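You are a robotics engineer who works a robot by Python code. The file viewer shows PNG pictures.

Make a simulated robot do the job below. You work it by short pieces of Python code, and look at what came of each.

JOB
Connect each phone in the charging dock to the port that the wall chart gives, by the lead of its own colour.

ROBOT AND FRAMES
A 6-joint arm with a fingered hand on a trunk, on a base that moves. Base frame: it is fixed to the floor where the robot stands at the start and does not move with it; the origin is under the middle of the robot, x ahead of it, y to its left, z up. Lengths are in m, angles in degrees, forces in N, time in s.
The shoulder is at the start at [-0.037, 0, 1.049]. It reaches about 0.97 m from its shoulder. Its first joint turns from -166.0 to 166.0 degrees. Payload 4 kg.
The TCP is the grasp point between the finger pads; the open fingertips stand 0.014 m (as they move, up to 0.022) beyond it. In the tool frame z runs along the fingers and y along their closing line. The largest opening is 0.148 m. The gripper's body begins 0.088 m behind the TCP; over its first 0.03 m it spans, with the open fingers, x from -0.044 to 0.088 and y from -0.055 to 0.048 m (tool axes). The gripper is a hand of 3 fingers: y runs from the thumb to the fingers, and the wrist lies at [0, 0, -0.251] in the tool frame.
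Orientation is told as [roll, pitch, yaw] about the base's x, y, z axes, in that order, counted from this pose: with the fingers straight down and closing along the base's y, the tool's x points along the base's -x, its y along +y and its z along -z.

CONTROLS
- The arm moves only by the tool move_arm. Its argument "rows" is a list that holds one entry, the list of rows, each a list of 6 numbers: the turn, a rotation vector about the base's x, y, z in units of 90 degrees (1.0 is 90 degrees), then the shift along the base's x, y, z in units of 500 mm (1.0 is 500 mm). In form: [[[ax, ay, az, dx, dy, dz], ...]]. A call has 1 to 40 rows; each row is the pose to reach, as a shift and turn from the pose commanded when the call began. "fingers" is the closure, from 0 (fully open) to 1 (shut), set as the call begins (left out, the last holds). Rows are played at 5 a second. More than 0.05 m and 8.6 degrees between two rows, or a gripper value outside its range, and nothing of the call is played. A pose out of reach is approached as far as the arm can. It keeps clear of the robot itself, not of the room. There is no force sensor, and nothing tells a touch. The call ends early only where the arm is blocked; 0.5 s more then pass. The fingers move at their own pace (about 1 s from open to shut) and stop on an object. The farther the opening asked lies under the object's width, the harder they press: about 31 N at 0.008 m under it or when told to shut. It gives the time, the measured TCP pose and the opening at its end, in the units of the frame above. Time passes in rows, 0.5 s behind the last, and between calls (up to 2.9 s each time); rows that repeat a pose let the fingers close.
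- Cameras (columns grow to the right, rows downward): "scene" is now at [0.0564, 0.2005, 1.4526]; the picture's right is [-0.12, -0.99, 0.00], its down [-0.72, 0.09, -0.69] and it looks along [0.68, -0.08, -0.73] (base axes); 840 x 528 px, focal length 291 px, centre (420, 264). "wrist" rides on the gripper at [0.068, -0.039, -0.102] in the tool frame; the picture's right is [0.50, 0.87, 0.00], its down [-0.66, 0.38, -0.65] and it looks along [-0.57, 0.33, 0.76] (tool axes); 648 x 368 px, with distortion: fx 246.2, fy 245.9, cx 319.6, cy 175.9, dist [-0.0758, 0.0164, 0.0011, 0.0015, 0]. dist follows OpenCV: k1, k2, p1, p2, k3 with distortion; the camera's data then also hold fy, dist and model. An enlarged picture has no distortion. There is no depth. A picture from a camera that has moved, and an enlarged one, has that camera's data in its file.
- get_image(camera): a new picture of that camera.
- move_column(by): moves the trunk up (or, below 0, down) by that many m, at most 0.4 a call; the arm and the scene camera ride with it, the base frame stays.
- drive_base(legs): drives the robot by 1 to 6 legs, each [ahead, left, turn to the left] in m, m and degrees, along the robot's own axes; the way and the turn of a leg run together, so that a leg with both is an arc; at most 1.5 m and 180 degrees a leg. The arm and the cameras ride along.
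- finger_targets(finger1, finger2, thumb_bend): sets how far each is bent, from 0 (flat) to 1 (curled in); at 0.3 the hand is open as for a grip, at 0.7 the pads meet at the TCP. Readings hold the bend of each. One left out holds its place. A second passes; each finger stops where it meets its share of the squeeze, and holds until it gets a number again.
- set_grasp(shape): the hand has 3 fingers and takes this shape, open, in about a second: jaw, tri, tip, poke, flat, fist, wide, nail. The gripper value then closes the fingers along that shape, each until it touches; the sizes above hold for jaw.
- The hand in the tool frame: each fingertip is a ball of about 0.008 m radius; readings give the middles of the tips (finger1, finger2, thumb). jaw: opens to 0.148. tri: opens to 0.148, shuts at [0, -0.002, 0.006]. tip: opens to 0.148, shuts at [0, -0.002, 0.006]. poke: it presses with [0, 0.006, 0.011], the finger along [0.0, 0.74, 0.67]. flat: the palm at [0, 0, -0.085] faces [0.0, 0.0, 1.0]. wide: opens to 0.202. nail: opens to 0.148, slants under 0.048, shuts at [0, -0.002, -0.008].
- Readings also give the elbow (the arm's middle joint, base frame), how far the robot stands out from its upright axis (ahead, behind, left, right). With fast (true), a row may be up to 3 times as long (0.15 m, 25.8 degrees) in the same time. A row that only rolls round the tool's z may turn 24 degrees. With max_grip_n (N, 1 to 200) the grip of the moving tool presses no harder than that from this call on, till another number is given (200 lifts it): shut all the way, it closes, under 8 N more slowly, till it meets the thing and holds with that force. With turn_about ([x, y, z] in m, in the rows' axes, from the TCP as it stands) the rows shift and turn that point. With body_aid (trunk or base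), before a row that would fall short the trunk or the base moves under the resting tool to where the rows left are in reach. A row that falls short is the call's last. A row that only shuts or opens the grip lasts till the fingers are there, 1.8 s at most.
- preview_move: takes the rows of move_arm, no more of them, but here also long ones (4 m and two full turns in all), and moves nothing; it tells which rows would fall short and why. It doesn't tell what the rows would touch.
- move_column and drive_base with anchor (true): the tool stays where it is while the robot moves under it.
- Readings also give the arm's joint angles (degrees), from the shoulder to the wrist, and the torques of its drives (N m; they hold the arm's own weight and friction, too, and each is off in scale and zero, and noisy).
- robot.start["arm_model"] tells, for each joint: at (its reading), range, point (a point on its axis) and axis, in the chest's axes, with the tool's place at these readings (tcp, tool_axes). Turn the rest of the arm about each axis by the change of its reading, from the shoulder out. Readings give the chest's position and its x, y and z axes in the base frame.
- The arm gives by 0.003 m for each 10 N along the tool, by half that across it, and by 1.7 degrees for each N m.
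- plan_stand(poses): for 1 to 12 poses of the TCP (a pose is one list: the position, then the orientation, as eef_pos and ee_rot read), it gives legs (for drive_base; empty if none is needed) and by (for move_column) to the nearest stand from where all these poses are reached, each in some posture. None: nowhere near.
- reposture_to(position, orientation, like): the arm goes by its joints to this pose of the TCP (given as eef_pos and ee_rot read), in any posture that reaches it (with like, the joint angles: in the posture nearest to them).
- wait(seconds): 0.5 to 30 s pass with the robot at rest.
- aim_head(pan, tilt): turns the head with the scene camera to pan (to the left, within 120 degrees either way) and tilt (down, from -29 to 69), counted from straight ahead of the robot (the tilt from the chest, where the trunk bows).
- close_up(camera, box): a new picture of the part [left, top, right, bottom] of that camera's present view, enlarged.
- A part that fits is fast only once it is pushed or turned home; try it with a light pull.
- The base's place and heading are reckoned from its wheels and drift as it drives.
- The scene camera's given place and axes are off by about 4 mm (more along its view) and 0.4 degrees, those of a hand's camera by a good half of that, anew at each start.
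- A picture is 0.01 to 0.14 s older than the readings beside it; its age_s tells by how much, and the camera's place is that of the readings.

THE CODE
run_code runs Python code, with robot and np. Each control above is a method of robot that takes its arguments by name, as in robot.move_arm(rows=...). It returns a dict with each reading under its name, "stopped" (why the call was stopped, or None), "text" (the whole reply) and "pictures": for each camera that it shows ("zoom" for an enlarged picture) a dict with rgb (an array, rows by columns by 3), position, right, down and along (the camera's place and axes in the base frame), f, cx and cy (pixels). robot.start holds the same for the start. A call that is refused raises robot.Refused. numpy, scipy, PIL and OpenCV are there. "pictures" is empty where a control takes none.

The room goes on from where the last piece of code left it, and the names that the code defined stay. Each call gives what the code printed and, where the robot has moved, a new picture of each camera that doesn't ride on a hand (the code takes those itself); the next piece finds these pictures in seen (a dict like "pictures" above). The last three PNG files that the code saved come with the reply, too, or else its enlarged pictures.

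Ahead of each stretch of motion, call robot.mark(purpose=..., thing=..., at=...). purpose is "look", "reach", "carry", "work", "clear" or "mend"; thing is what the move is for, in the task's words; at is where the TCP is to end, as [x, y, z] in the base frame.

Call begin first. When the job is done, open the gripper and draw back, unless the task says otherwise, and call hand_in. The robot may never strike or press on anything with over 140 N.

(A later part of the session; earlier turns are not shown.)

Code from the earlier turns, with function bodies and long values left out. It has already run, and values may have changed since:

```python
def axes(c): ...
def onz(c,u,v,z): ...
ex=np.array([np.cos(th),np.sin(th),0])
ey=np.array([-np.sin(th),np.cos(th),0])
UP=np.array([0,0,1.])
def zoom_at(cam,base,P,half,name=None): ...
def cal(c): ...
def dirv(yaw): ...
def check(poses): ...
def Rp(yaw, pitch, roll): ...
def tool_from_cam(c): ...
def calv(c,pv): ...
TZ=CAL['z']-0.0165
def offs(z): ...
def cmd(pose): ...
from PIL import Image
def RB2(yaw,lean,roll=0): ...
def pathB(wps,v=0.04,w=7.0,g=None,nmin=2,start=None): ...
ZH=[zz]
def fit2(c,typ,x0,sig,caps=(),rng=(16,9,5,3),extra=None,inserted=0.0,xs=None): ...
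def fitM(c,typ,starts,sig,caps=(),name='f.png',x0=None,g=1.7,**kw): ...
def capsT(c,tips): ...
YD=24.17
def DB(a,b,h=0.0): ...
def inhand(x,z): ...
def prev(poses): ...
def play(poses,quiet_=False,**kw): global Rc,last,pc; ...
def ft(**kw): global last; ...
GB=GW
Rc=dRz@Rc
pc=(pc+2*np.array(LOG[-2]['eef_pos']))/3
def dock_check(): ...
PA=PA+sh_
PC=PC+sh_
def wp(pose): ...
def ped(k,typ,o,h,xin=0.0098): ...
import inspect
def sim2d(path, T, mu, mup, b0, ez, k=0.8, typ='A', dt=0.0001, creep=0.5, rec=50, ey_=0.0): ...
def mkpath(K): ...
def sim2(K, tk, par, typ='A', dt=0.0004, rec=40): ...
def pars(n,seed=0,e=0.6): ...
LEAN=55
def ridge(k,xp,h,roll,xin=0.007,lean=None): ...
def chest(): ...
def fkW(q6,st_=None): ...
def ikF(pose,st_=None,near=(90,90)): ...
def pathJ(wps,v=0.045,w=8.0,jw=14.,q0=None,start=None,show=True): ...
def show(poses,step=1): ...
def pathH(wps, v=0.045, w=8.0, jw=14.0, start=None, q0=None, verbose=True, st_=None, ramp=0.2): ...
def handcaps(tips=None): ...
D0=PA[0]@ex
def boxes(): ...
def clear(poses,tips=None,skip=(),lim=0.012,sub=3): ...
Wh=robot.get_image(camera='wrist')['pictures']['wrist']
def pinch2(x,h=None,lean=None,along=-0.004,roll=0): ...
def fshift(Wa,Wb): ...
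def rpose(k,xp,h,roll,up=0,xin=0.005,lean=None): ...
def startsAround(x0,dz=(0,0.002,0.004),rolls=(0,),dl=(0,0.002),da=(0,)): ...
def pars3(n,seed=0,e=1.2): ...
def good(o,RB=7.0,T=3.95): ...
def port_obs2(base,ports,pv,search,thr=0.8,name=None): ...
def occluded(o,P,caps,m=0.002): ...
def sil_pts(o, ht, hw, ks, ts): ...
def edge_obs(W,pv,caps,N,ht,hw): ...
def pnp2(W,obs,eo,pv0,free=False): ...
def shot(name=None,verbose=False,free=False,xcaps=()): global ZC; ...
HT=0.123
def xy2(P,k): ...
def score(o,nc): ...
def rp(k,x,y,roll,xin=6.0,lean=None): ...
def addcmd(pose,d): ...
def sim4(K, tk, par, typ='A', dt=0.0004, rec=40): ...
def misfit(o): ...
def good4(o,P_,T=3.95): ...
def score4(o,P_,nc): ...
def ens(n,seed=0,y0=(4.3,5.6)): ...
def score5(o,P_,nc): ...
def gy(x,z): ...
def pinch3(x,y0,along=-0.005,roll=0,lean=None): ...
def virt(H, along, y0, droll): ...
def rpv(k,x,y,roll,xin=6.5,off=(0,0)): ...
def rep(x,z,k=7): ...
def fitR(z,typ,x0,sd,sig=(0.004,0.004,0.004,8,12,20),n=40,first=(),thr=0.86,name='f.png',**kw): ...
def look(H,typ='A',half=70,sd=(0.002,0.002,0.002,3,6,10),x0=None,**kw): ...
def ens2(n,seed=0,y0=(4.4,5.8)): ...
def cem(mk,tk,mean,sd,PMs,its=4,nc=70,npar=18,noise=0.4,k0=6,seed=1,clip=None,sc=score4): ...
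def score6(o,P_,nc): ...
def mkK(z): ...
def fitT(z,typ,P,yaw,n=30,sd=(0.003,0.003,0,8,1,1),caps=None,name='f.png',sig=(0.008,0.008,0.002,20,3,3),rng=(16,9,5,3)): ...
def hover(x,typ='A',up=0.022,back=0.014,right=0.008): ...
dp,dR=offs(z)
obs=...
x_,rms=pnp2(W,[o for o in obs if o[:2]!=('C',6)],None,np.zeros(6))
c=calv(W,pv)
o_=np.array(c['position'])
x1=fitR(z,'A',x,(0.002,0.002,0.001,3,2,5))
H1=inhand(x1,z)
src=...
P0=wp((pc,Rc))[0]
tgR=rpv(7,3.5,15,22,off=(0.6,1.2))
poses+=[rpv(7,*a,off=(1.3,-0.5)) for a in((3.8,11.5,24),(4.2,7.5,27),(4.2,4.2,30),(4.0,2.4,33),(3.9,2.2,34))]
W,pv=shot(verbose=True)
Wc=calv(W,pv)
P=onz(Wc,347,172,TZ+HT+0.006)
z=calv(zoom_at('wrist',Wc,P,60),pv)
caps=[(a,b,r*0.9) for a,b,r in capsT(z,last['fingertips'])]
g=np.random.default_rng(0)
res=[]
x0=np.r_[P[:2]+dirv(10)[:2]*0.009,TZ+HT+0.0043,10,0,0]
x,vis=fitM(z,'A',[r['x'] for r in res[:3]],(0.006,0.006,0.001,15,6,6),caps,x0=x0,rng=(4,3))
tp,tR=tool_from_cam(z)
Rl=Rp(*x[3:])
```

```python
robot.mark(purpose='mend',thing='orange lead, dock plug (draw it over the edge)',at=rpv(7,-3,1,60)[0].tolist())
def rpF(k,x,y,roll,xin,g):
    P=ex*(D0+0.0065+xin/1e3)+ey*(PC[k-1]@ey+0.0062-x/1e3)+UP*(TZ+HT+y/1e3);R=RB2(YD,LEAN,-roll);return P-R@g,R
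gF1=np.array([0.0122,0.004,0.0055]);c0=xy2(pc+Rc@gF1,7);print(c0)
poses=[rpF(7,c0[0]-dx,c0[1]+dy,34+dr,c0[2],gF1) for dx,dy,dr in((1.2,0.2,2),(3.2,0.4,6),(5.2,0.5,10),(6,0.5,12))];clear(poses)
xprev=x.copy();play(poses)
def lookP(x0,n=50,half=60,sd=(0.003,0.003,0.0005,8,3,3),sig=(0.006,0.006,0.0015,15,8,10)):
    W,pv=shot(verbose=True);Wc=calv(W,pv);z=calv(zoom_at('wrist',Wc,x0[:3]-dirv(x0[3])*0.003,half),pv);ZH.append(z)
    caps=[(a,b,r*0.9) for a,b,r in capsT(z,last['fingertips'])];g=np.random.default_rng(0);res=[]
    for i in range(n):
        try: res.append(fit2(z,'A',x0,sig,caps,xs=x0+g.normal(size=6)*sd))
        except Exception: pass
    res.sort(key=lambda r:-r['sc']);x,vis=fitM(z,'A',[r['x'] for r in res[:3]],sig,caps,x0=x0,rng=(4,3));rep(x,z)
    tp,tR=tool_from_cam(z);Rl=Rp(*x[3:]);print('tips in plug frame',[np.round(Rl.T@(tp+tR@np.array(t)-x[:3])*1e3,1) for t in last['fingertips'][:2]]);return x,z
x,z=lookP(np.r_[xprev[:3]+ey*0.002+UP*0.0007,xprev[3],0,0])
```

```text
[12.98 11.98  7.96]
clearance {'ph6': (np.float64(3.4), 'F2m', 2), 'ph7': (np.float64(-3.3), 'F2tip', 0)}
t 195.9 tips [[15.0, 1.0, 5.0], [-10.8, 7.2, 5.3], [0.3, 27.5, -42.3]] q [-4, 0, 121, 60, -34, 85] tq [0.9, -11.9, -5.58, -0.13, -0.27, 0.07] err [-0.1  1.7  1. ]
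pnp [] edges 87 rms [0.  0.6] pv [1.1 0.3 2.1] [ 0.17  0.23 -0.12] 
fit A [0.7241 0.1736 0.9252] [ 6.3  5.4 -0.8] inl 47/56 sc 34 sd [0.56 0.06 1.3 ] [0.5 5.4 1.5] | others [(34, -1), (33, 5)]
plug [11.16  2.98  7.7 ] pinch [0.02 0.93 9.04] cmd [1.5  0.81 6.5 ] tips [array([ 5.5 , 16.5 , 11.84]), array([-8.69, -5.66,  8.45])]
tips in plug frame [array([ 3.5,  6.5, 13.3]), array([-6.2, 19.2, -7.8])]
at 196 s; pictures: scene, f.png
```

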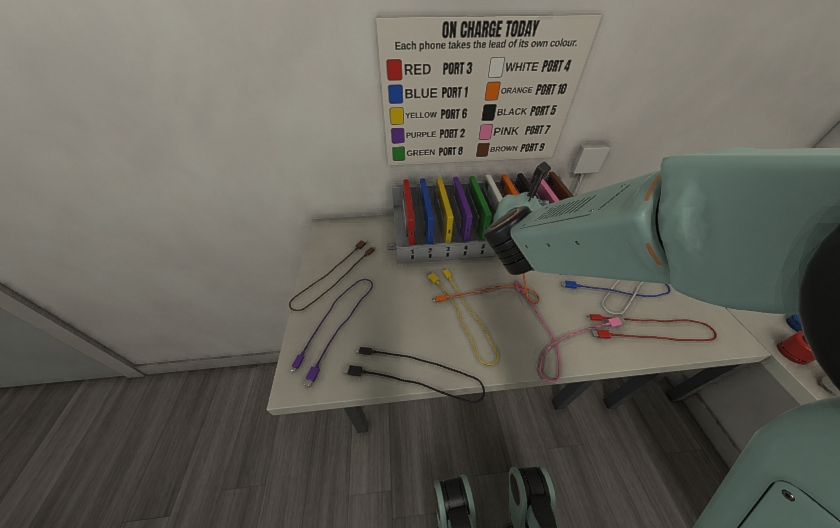

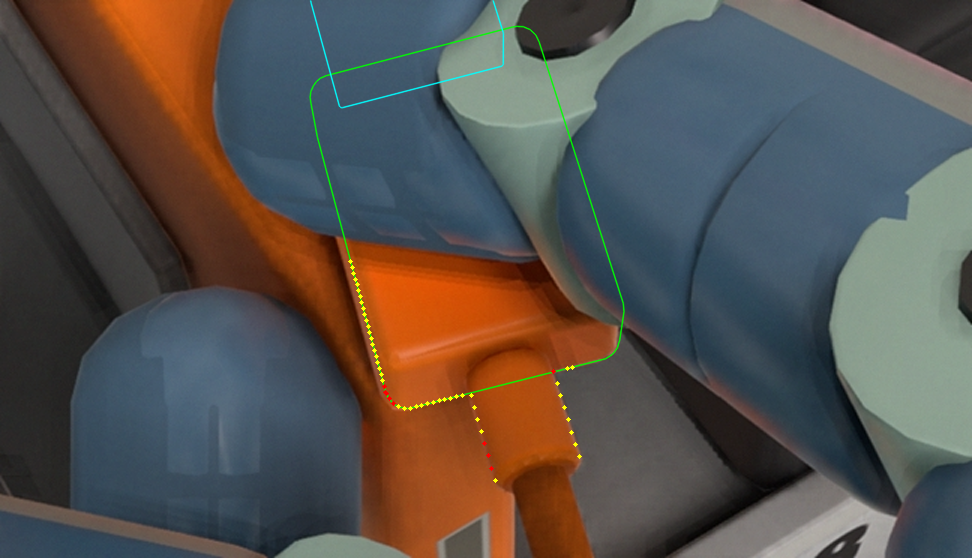

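```python
c0=xy2(pc+Rc@gF1,7);xprev=x.copy();zprev=z
play([rpF(7,c0[0]-1.5,c0[1],46,c0[2],gF1),rpF(7,c0[0]-3,c0[1],46,c0[2],gF1)])
x,z=lookP(np.r_[xprev[:3]+ey*0.0015+UP*0.001,xprev[3],0,0],sig=(0.006,0.006,0.0015,15,2,5))
```

```text
t 196.8 tips [[15.0, 1.0, 5.0], [-10.0, 7.9, 5.7], [-0.1, 28.3, -40.7]] q [-5, 0, 121, 61, -34, 85] tq [0.45, -12.36, -5.76, -0.09, -0.12, 0.1] err [ 2.  -1.1  0.1]
pnp ['A5', 'C9', 'C10'] edges 86 rms [0.05 0.38] pv [1.7 0.4 1.6] [ 0.18  0.23 -0.06] 
fit A [0.7217 0.1739 0.9252] [7.3 0.4 2.1] inl 41/52 sc 30 sd [0.47 0.12 1.1 ] [0.4 1.9 2.9] | others [(30, 2), (29, 2)]
plug [9.9  2.96 5.59] pinch [-1.43  0.84  7.07] cmd [-1.5   0.81  6.5 ] tips [array([ 4.03, 16.42,  9.87]), array([-9.  , -5.75,  6.42])]
tips in plug frame [array([ 2.5,  7.3, 13.2]), array([-4.7, 18. , -9.3])]
at 197 s; pictures: scene, f.png
```

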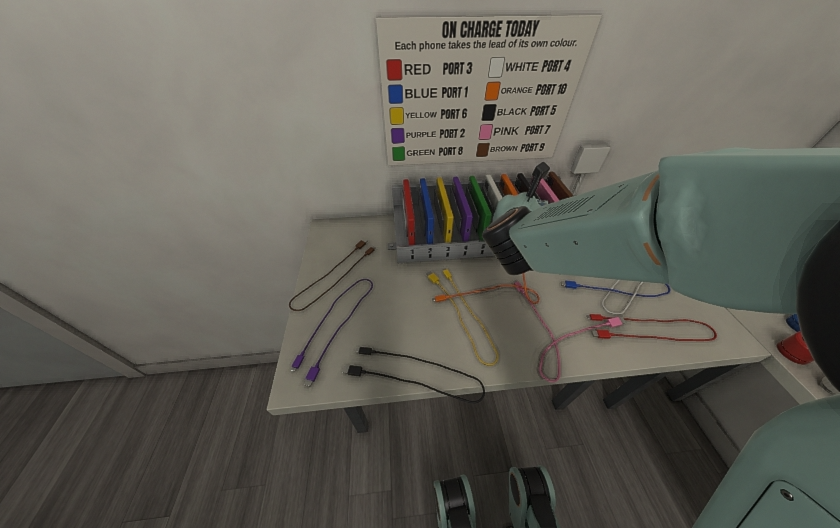

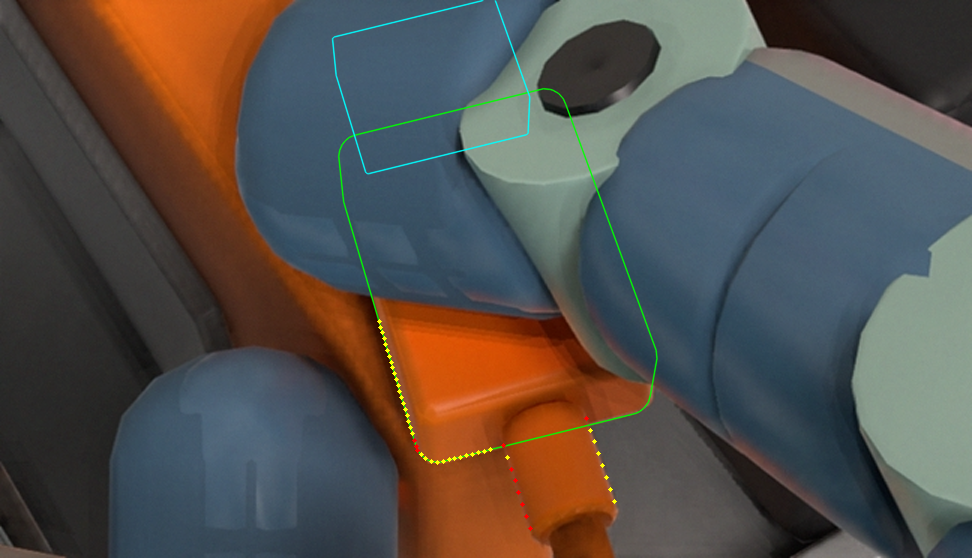

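```python
c0=xy2(pc+Rc@gF1,7)
poses=[rpF(7,c0[0]+dx,c0[1]+dy,r_,c0[2]-da,gF1) for dx,dy,r_,da in((1,2,45,2),(2,3,44,6),(2.5,3.3,42,11),(2.5,3.3,40,17),(2.5,3.5,37,24),(2.5,4,33,32),(2.5,4,30,38))];clear(poses)
play(poses)
W,pv=shot(verbose=True);Wc=calv(W,pv);Image.fromarray(W['rgb']).resize((1296,736),Image.BICUBIC).save('w.png')
```

```text
clearance {'ph6': (np.float64(2.3), 'F2m', 0), 'ph7': (np.float64(0.9), 'F2tip', 1)}
t 198.7 tips [[11.3, 3.4, 5.6], [-7.7, 7.9, 3.9], [0.2, 27.0, -42.3]] q [0, -8, 126, 59, -20, 98] tq [0.96, -10.91, -7.68, -0.11, -0.43, 0.06] err [ 0.7  0.3 -0.4]
pnp ['C6', 'C8', 'C9', 'C10'] edges 82 rms [0.04 0.23] pv [1.3 1.  1.7] [ 0.11  0.14 -0.05]
at 199 s; pictures: scene, w.png
```

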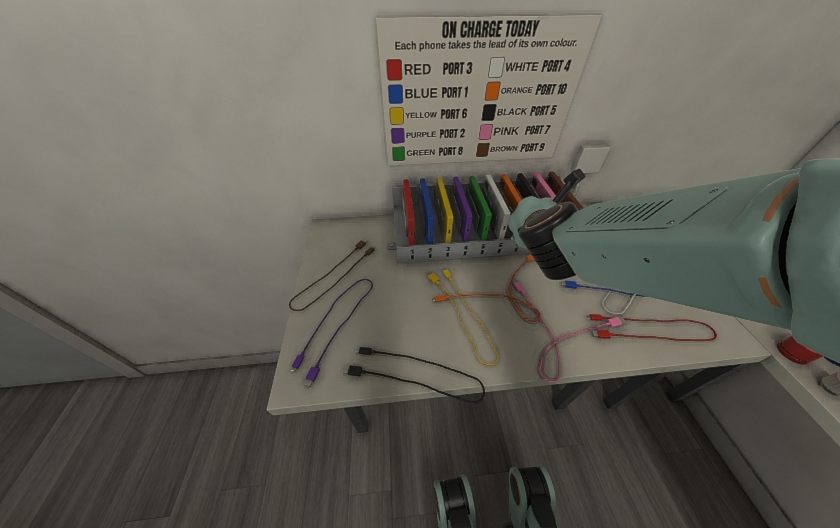

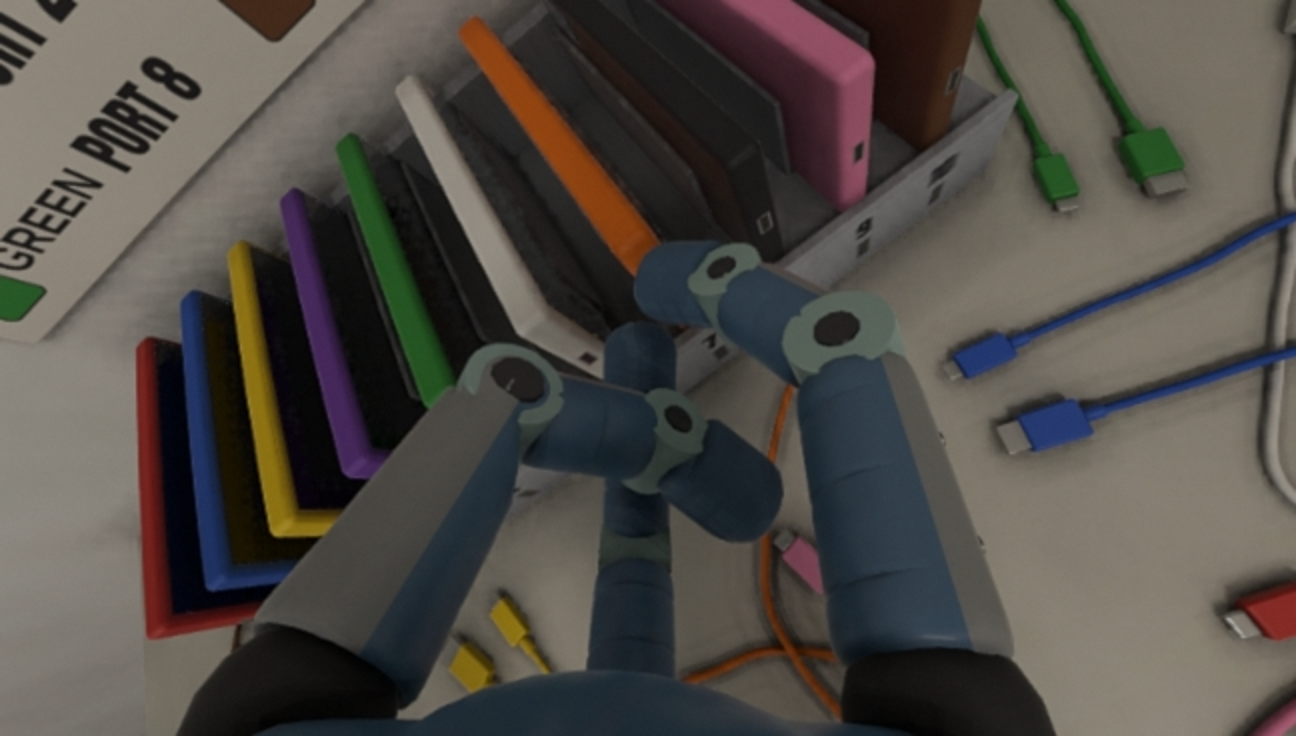

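```python
S=robot.get_image(camera='scene')['pictures']['scene'];Sc=cal(S)
z=zoom_at('scene',Sc,DB(0.67,-0.15,0.0),50);zs=cal(z)
Image.fromarray(np.clip(z['rgb']*1.3,0,255).astype(np.uint8)).resize((1260,792),Image.BICUBIC).save('z.png')
for uv in((790,390),(775,450),(766,560)): P=onz(Wc,uv[0]/2,uv[1]/2,TZ+0.003);print(P@ex,P@ey)
```

```text
0.6857813263858187 -0.1489207221843458
0.6665055622533932 -0.12588450047380842
0.6283319106567734 -0.09325519141146184
at 199 s; pictures: z.png
```

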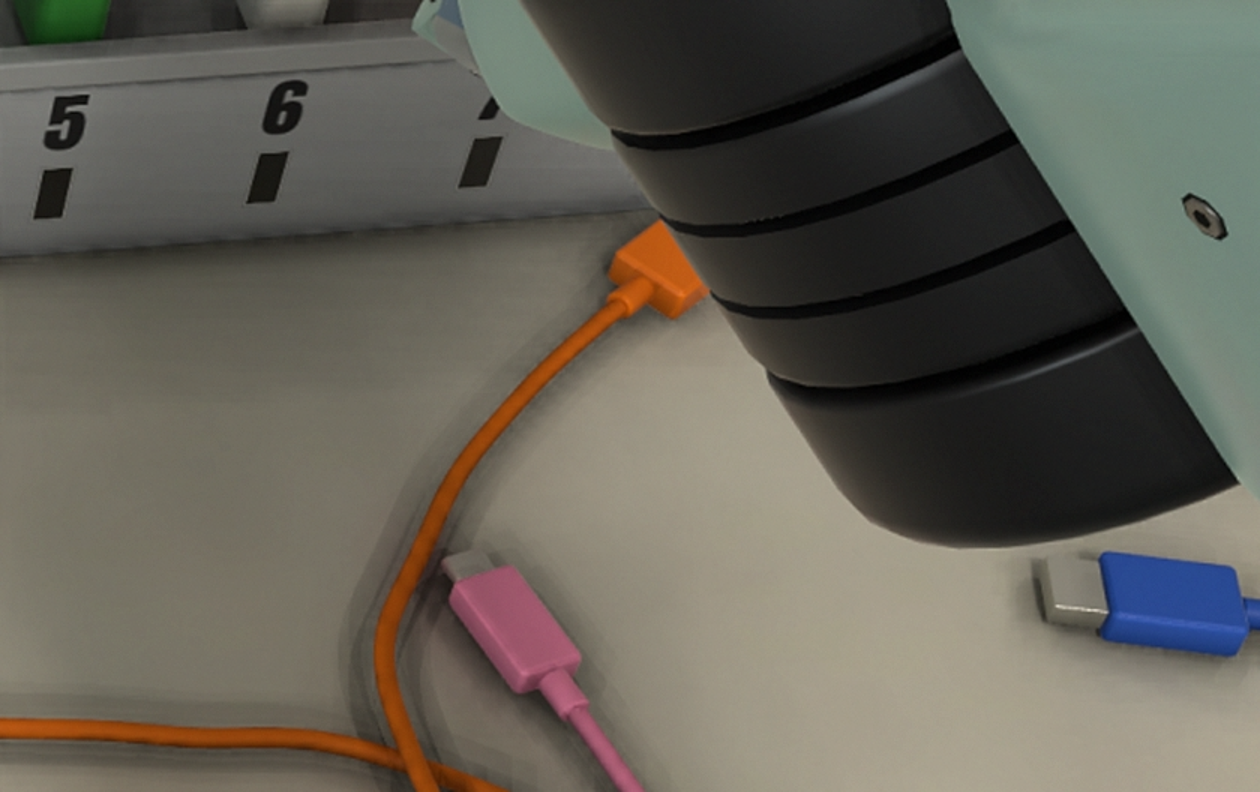

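```python
Pa=onz(zs,648/1.5,287/1.5,TZ+0.004);Pb=onz(zs,560/1.5,357/1.5,TZ+0.004);yaw=np.degrees(np.arctan2(*(Pa-Pb)[1::-1]));print(yaw-YD)
o_=np.array(zs['position']);oc=[(onz(zs,u/1.5,v/1.5,TZ+0.03),)*2+(0.011,) for u,v in((715,215),(745,265),(760,215),(790,260))]
xO=fitT(zs,'A',Pa+dirv(yaw)*0.0113,yaw,caps=oc,rng=(12,6,3));print(xO[:3]@ex,xO[:3]@ey,xO[3]-YD)
for dy in(0,10,20): clear([pinch3(xO+[0,0,0,dy,0,0],0.004)],sub=1,tips=[[0.0165,0.0095,0.006],[-0.0165,0.0095,0.006]],skip=('table',))
```

```text
-55.226157170397215
code77:24: RuntimeWarning: invalid value encountered in divide
  q=np.clip((X-a)@(b-a)/((b-a)@(b-a)),0,1)[...,None]
fit A [0.7071 0.1319 0.8036] [-30.9  -3.8   0.3] inl 44/122 sc -20 sd [0.39 0.14 0.31] [0.6 1.  1.6] | others []
0.6991180683910002 -0.1691216174015989 -55.02238831672615
clearance {'dock': (np.float64(-4.5), 'F2m', 0), 'ph6': (np.float64(7.1), 'F2p', 0), 'ph7': (np.float64(2.0), 'F2m', 0), 'ph8': (np.float64(11.3), 'F2tip', 0)}
clearance {'dock': (np.float64(1.8), 'F2d', 0), 'ph7': (np.float64(8.6), 'F2m', 0)}
clearance {'dock': (np.float64(5.0), 'F2tip', 0)}
at 199 s; pictures: f.png
```

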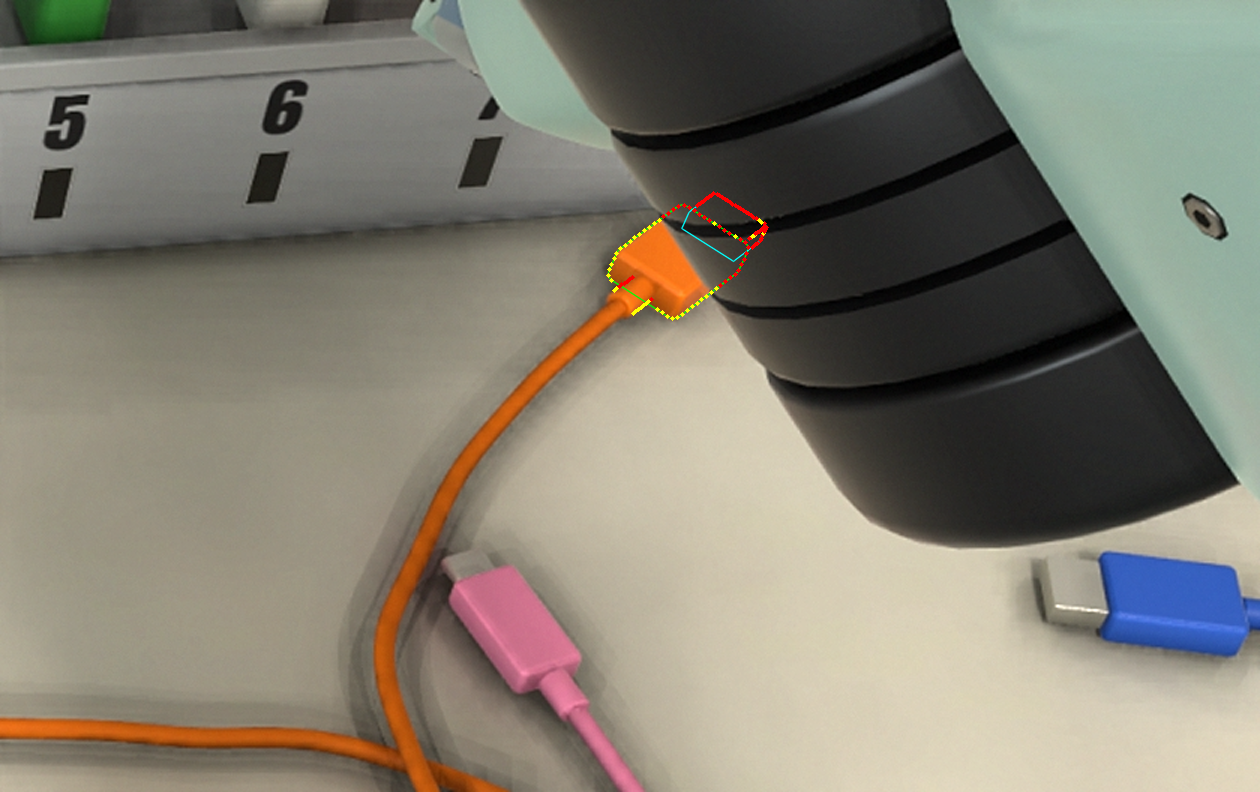

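```python
robot.mark(purpose='mend',thing='orange lead, dock plug',at=pinch3(xO,0.005)[0].tolist())
ft(finger1=0.60,finger2=0.60,thumb_bend=1.0)
xO[4]=0;xO[5]=0;xO[2]=TZ+0.0039;xh=xO+[0,0,0,15,0,0]
hv=hover(xh,up=0.02,back=0.012,right=0.007)
poses=pathH([DB(0.682,-0.15,0.085),hv],v=0.04);clear(poses,skip=('table',));print(prev(poses)[:60])
play(poses);ft(finger1=0.645,finger2=0.645)
def lookT(x0,typ='A',**kw):
    global dp,dR
    W,pv=shot(verbose=True);z=calv(zoom_at('wrist',calv(W,pv),x0[:3],70),pv);ZH.append(z)
    x=fitT(z,typ,x0[:3],x0[3],**{'sd':(0.002,0.002,0,4,1,1),**kw});dp,dR=offs(z);print('pinch line in plug frame',gy(x,z).tolist(),'dp',np.round(dp*1e3,1),'rel yaw',round(x[3]-YD,1),'dock',np.round([x[:3]@ex*1e3,x[:3]@ey*1e3],1));return x,z
x,z=lookT(xO)
```

```text
t 200.0 bend [0.65, 0.65, 1.0] tips [[16.1, 8.5, 4.8], [-16.0, 9.2, 4.3], [-0.2, 28.1, -40.4]] 
rows 8 way [[0, -8, 126, 59, -20, 97], [-2, 5, 124, 76, -35, 134]] J2min -8 J3max 127
clearance all > 12 mm
every row is in reach
fingertips at the last pose, as now be
t 202.1 tips [[23.0, 13.6, 5.7], [-22.5, 12.8, 6.1], [0.0, 28.5, -40.0]] q [-2, 6, 124, 76, -35, 135] tq [1.4, -14.72, -6.23, -0.36, -0.44, 0.07] err [-0.2 -0.5  0.1]
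t 203.4 bend [0.64, 0.64, 1.0] tips [[16.4, 9.7, 5.7], [-16.8, 10.1, 6.1], [-0.3, 27.8, -38.7]] 
pnp ['A9', 'C8', 'C9'] edges 0 rms [0. 0.] pv [1.  0.3 0.1] [ 0.11 -0.07 -0.14] 
fit A [0.7087 0.1311 0.8028] [-31.8  -0.5  -1. ] inl 141/146 sc 118 sd [0.18 0.09 0.21] [0.3 0.4 0.6] | others []
pinch line in plug frame [[-21.26, 2.76, 23.52], [-13.32, -25.12, 22.95]] dp [ 0.3 -1.1  1.7] rel yaw -55.9 dock [ 700.3 -170.5]
at 203 s; pictures: scene, f.png
```

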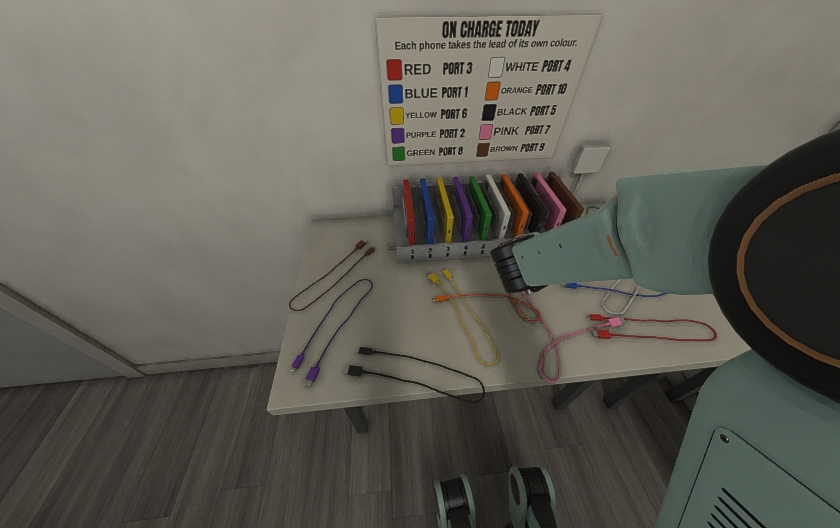

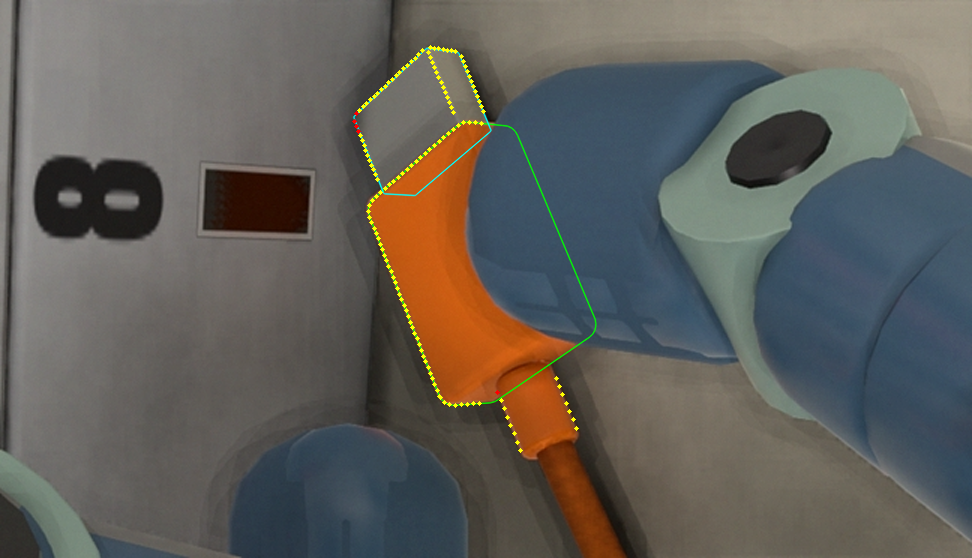

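```python
x[4]=0;x[5]=0;xO=x.copy()
P=x[:3]-dirv(x[3])*0.0035;P[2]=TZ+0.0098;ya=x[3]+17;rt=np.cross(dirv(ya),UP)
def gp(P,ya,roll=0,lean=None):
    R=RB2(ya,LEAN if lean is None else lean,roll);return P-R@GB,R
mk=lambda P,ya:wp(cmd(gp(P,ya)))
poses=pathB([mk(P+UP*0.008-dirv(ya)*0.001,ya),mk(P+UP*0.0005,ya),mk(P+rt*0.004-dirv(ya)*0.0005,ya),mk(P+rt*0.008-dirv(ya)*0.001,ya)],v=0.008);clear(poses,skip=('table',));print(len(poses))
play(poses)
x,z=lookT(np.r_[xO[:3]+rt*0.004,xO[3]+12,0,0],sd=(0.002,0.002,0,6,1,1))
```

```text
clearance {'dock': (np.float64(1.2), 'F2tip', 4), 'ph7': (np.float64(9.3), 'F2d', 4)}
7
t 205.3 tips [[16.4, 9.7, 5.7], [-16.8, 10.1, 6.1], [0.5, 28.3, -38.2]] q [0, 9, 123, 70, -34, 139] tq [1.06, -15.98, -6.07, -0.21, -0.54, 0.03] err [-0.5  0.1 -0.1]
pnp ['A6', 'A8', 'A9', 'C8', 'C9'] edges 0 rms [0.03 0.  ] pv [0.3 0.7 0.2] [ 0.13 -0.16 -0.07] 
fit A [0.7054 0.1243 0.8028] [-31.1  -0.5  -0.7] inl 135/137 sc 118 sd [0.15 0.09 0.19] [0.3 0.3 0.5] | others []
pinch line in plug frame [[-7.08, 13.26, 6.22], [1.04, -14.57, 6.02]] dp [ 0.4 -1.   1.7] rel yaw -55.3 dock [ 694.5 -175.4]
at 205 s; pictures: scene, f.png
```

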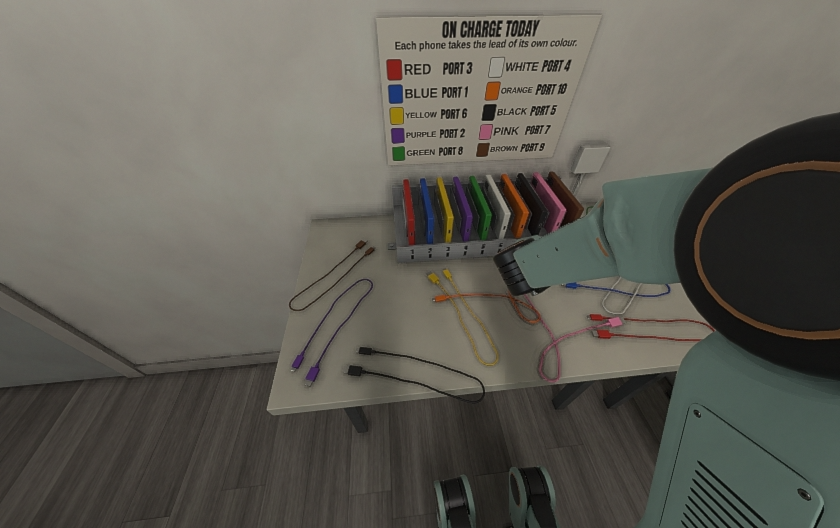

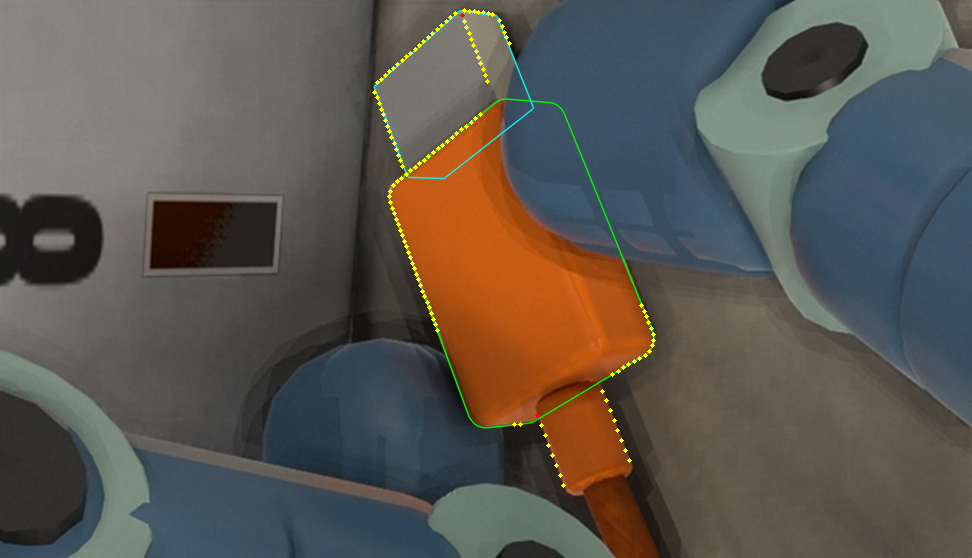

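```python
x[4]=0;x[5]=0;xO=x.copy();rt=np.cross(dirv(x[3]),UP)
xt=np.r_[x[:3]+rt*0.003,x[3]+2,0,0]
tg=cmd(pinch3(xt,0.0043,-0.0035));w_=wp(tg)
poses=pathB([(w_[0]+UP*0.0015,w_[1])],v=0.008)+[tg];clear(poses,skip=('table',));print(len(poses))
play(poses)
x,z=lookT(np.r_[xO[:3]+rt*0.002,xO[3],0,0]);print(fshift(Wh,robot.get_image(camera='wrist')['pictures']['wrist']))
```

```text
clearance {'dock': (np.float64(2.8), 'F2m', 3), 'ph7': (np.float64(9.4), 'F2m', 3)}
5
t 206.8 tips [[17.0, 8.5, 5.9], [-17.1, 8.5, 6.0], [-0.3, 27.8, -38.8]] q [-5, 13, 116, 90, -45, 132] tq [0.82, -16.91, -5.54, -0.48, -0.22, 0.11] err [-0.2 -0.1  0.7]
pnp ['A8', 'A9', 'A10', 'C8', 'C9'] edges 0 rms [0.03 0.  ] pv [ 0.9  0.2 -0.3] [ 0.13 -0.15 -0.02] 
fit A [0.7042 0.1222 0.8027] [-33.9  -0.5  -0.8] inl 145/148 sc 114 sd [0.14 0.06 0.16] [0.2 0.3 0.4] | others []
pinch line in plug frame [[-4.86, 13.49, 5.35], [-2.19, -15.38, 4.97]] dp [ 0.5 -0.9  0.9] rel yaw -58.1 dock [ 692.5 -176.8]
[(-3.75, 0.25, 0.94), (-3.5, 0.25, 0.95), (7.5, 3.5, 0.48)]
at 207 s; pictures: scene, f.png
```

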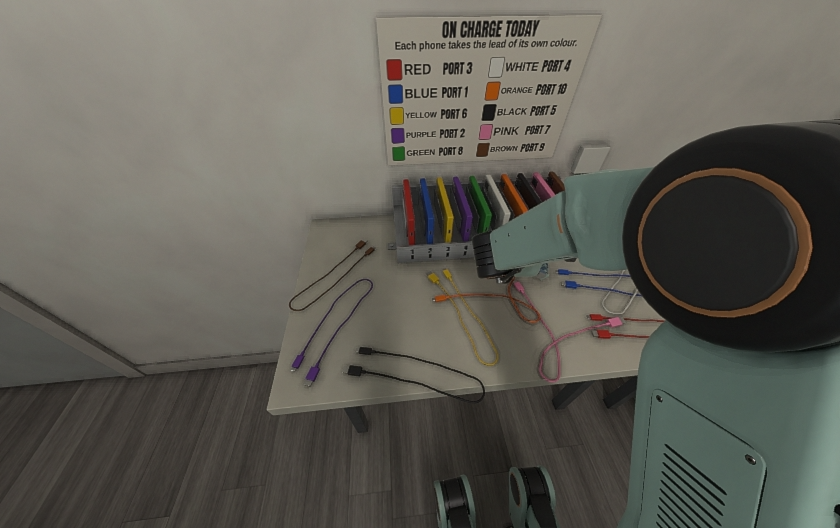

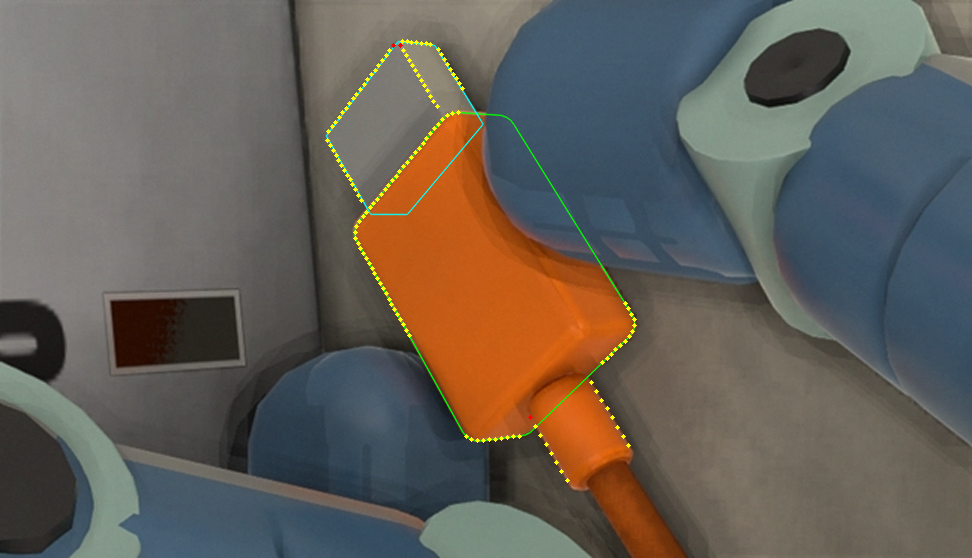

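```python
w_=wp((pc,Rc));a=np.array(w_[1]);a[0]-=2.5;R=RB2(*a);P=w_[0]-UP*0.0015-dirv(a[0])*0.0008
play([(P-R@GB,R)])
ft(finger1=0.672,finger2=0.672)
x1,z,H1=look(None,x0=x,sd=(0.002,0.002,0.001,3,2,5));print(gy(x1,z))
```

```text
t 207.5 tips [[15.5, 9.2, 6.5], [-15.7, 9.2, 5.8], [-0.2, 28.3, -38.2]] q [-5, 14, 115, 92, -47, 132] tq [0.89, -14.42, -4.01, 0.1, -0.02, 0.18] err [1.7 0.7 1.9]
t 208.8 bend [0.65, 0.65, 1.0] tips [[14.0, 7.1, 6.9], [-14.5, 7.9, 6.8], [-0.2, 28.3, -38.2]] 
pnp ['A8', 'A9', 'A10', 'C8', 'C9'] edges 0 rms [0.04 0.  ] pv [ 1.1 -0.4 -0.8] [ 0.22 -0.22 -0.01] 
fit A [0.7048 0.1217 0.8024] [-35.4  -0.2  -0.8] inl 121/123 sc 92 sd [0.28 0.08 0.3 ] [0.3 0.4 0.5] | others []
  plug frame: L [-5.5 13.6  5.3] R [ -2.9 -14.8   5.4] dist 28.5 | heights L,R,plug [8.3 8.9 3.2] hand [-31.2  55.1   0.1]
  in hand [-0.46  9.51 12.88] dock xyz [ 692.9 -177.5    3.2]
[[ -6.66  13.5    5.03]
 [ -4.5  -15.41   4.6 ]]
at 209 s; pictures: scene, f.png, w.png
```

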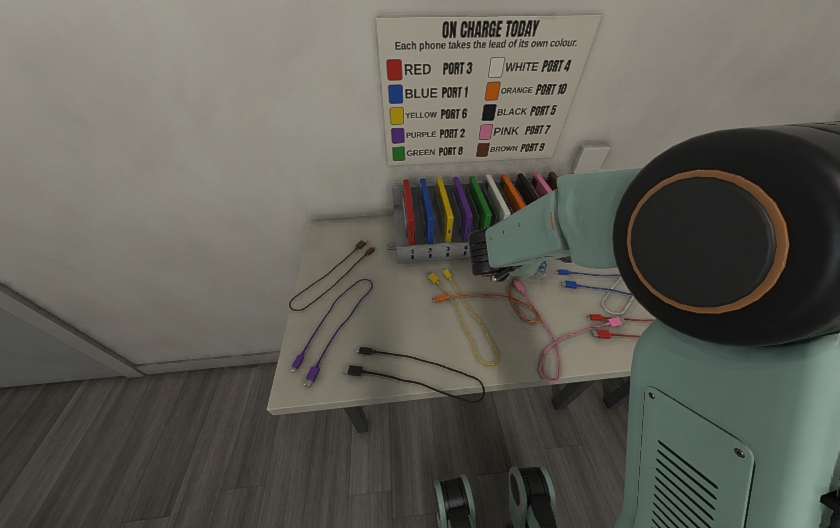

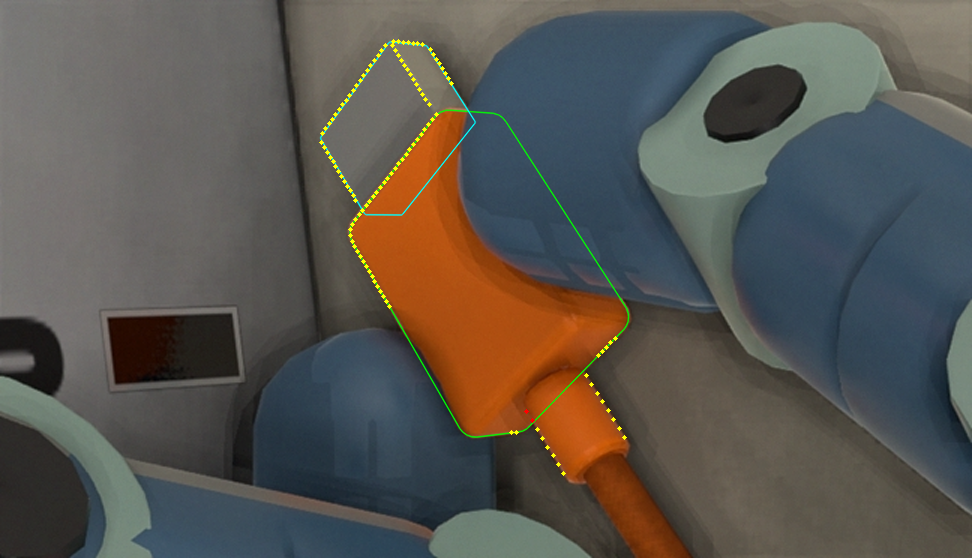

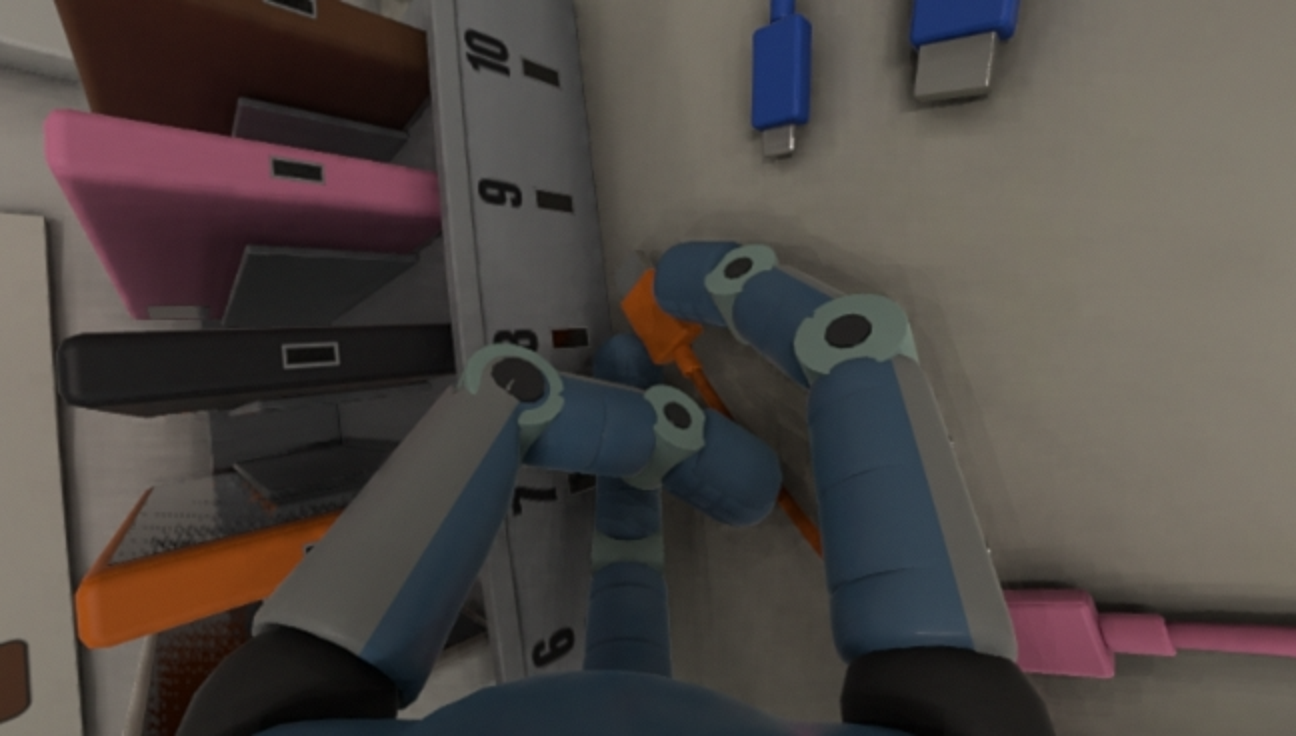

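```python
P0=wp((pc,Rc))[0];gV=GB+np.array([0,-0.0005,0.0012]);rV=0;yV=-4.0
tgR=rpv(7,4.5,17,22,off=(0.6,1.2));P=wp(tgR)[0]
poses=pathH([P0+UP*0.025-ex*0.010,DB(0.680,-0.142,0.118),P+UP*0.010-ex*0.026,tgR],v=0.036);clear(poses,skip=('table',))
robot.mark(purpose='carry',thing='orange lead, dock plug',at=poses[-1][0].tolist())
play(poses)
x,z,H3=look(H1,sd=(0.002,0.002,0.002,4,10,8));print(gy(x,z));rep(x,z)
```

```text
rows 10 way [[-5, 14, 115, 92, -47, 132], [6, -5, 118, 53, -7, 106]] J2min -9 J3max 126
clearance {'dock': (np.float64(4.4), 'F2m', 0), 'ph7': (np.float64(7.5), 'F2tip', 9), 'ph6': (np.float64(7.4), 'F2m', 9)}
t 211.4 tips [[11.3, 10.7, 8.1], [-12.6, 9.3, 7.3], [-0.2, 28.3, -38.2]] q [6, -5, 118, 52, -6, 107] tq [0.67, -13.3, -7.29, -0.06, -0.49, 0.1] err [ 0.4  0.1 -0.9]
pnp ['A9', 'C9', 'C10'] edges 57 rms [0.01 0.32] pv [1.  1.6 0.6] [ 0.07  0.13 -0.06] 
fit A [0.7244 0.1776 0.9282] [20.6 10.3  7.6] inl 83/110 sc 50 sd [0.12 0.15 0.36] [0.3 0.9 0.9] | others []
  plug frame: L [-3.9 14.5  3.9] R [-0.5 -7.1 13.7] dist 24.0 | heights L,R,plug [134.  141.3 129. ] hand [ 26.3  55.  -21.6]
  in hand [-1.2  15.4  15.33] dock xyz [ 733.6 -134.5  129. ]
[[-4.78 16.65  4.21]
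 [-0.23 -8.62 17.69]]
plug [7.61 6.02 9.59] pinch [ 4.86 16.51  6.52] cmd [ 5.1 18.2  6.5] tips [array([16.41, 18.05,  6.68]), array([-6.4 , 10.76,  5.99])]
at 211 s; pictures: scene, f.png, w.png
```

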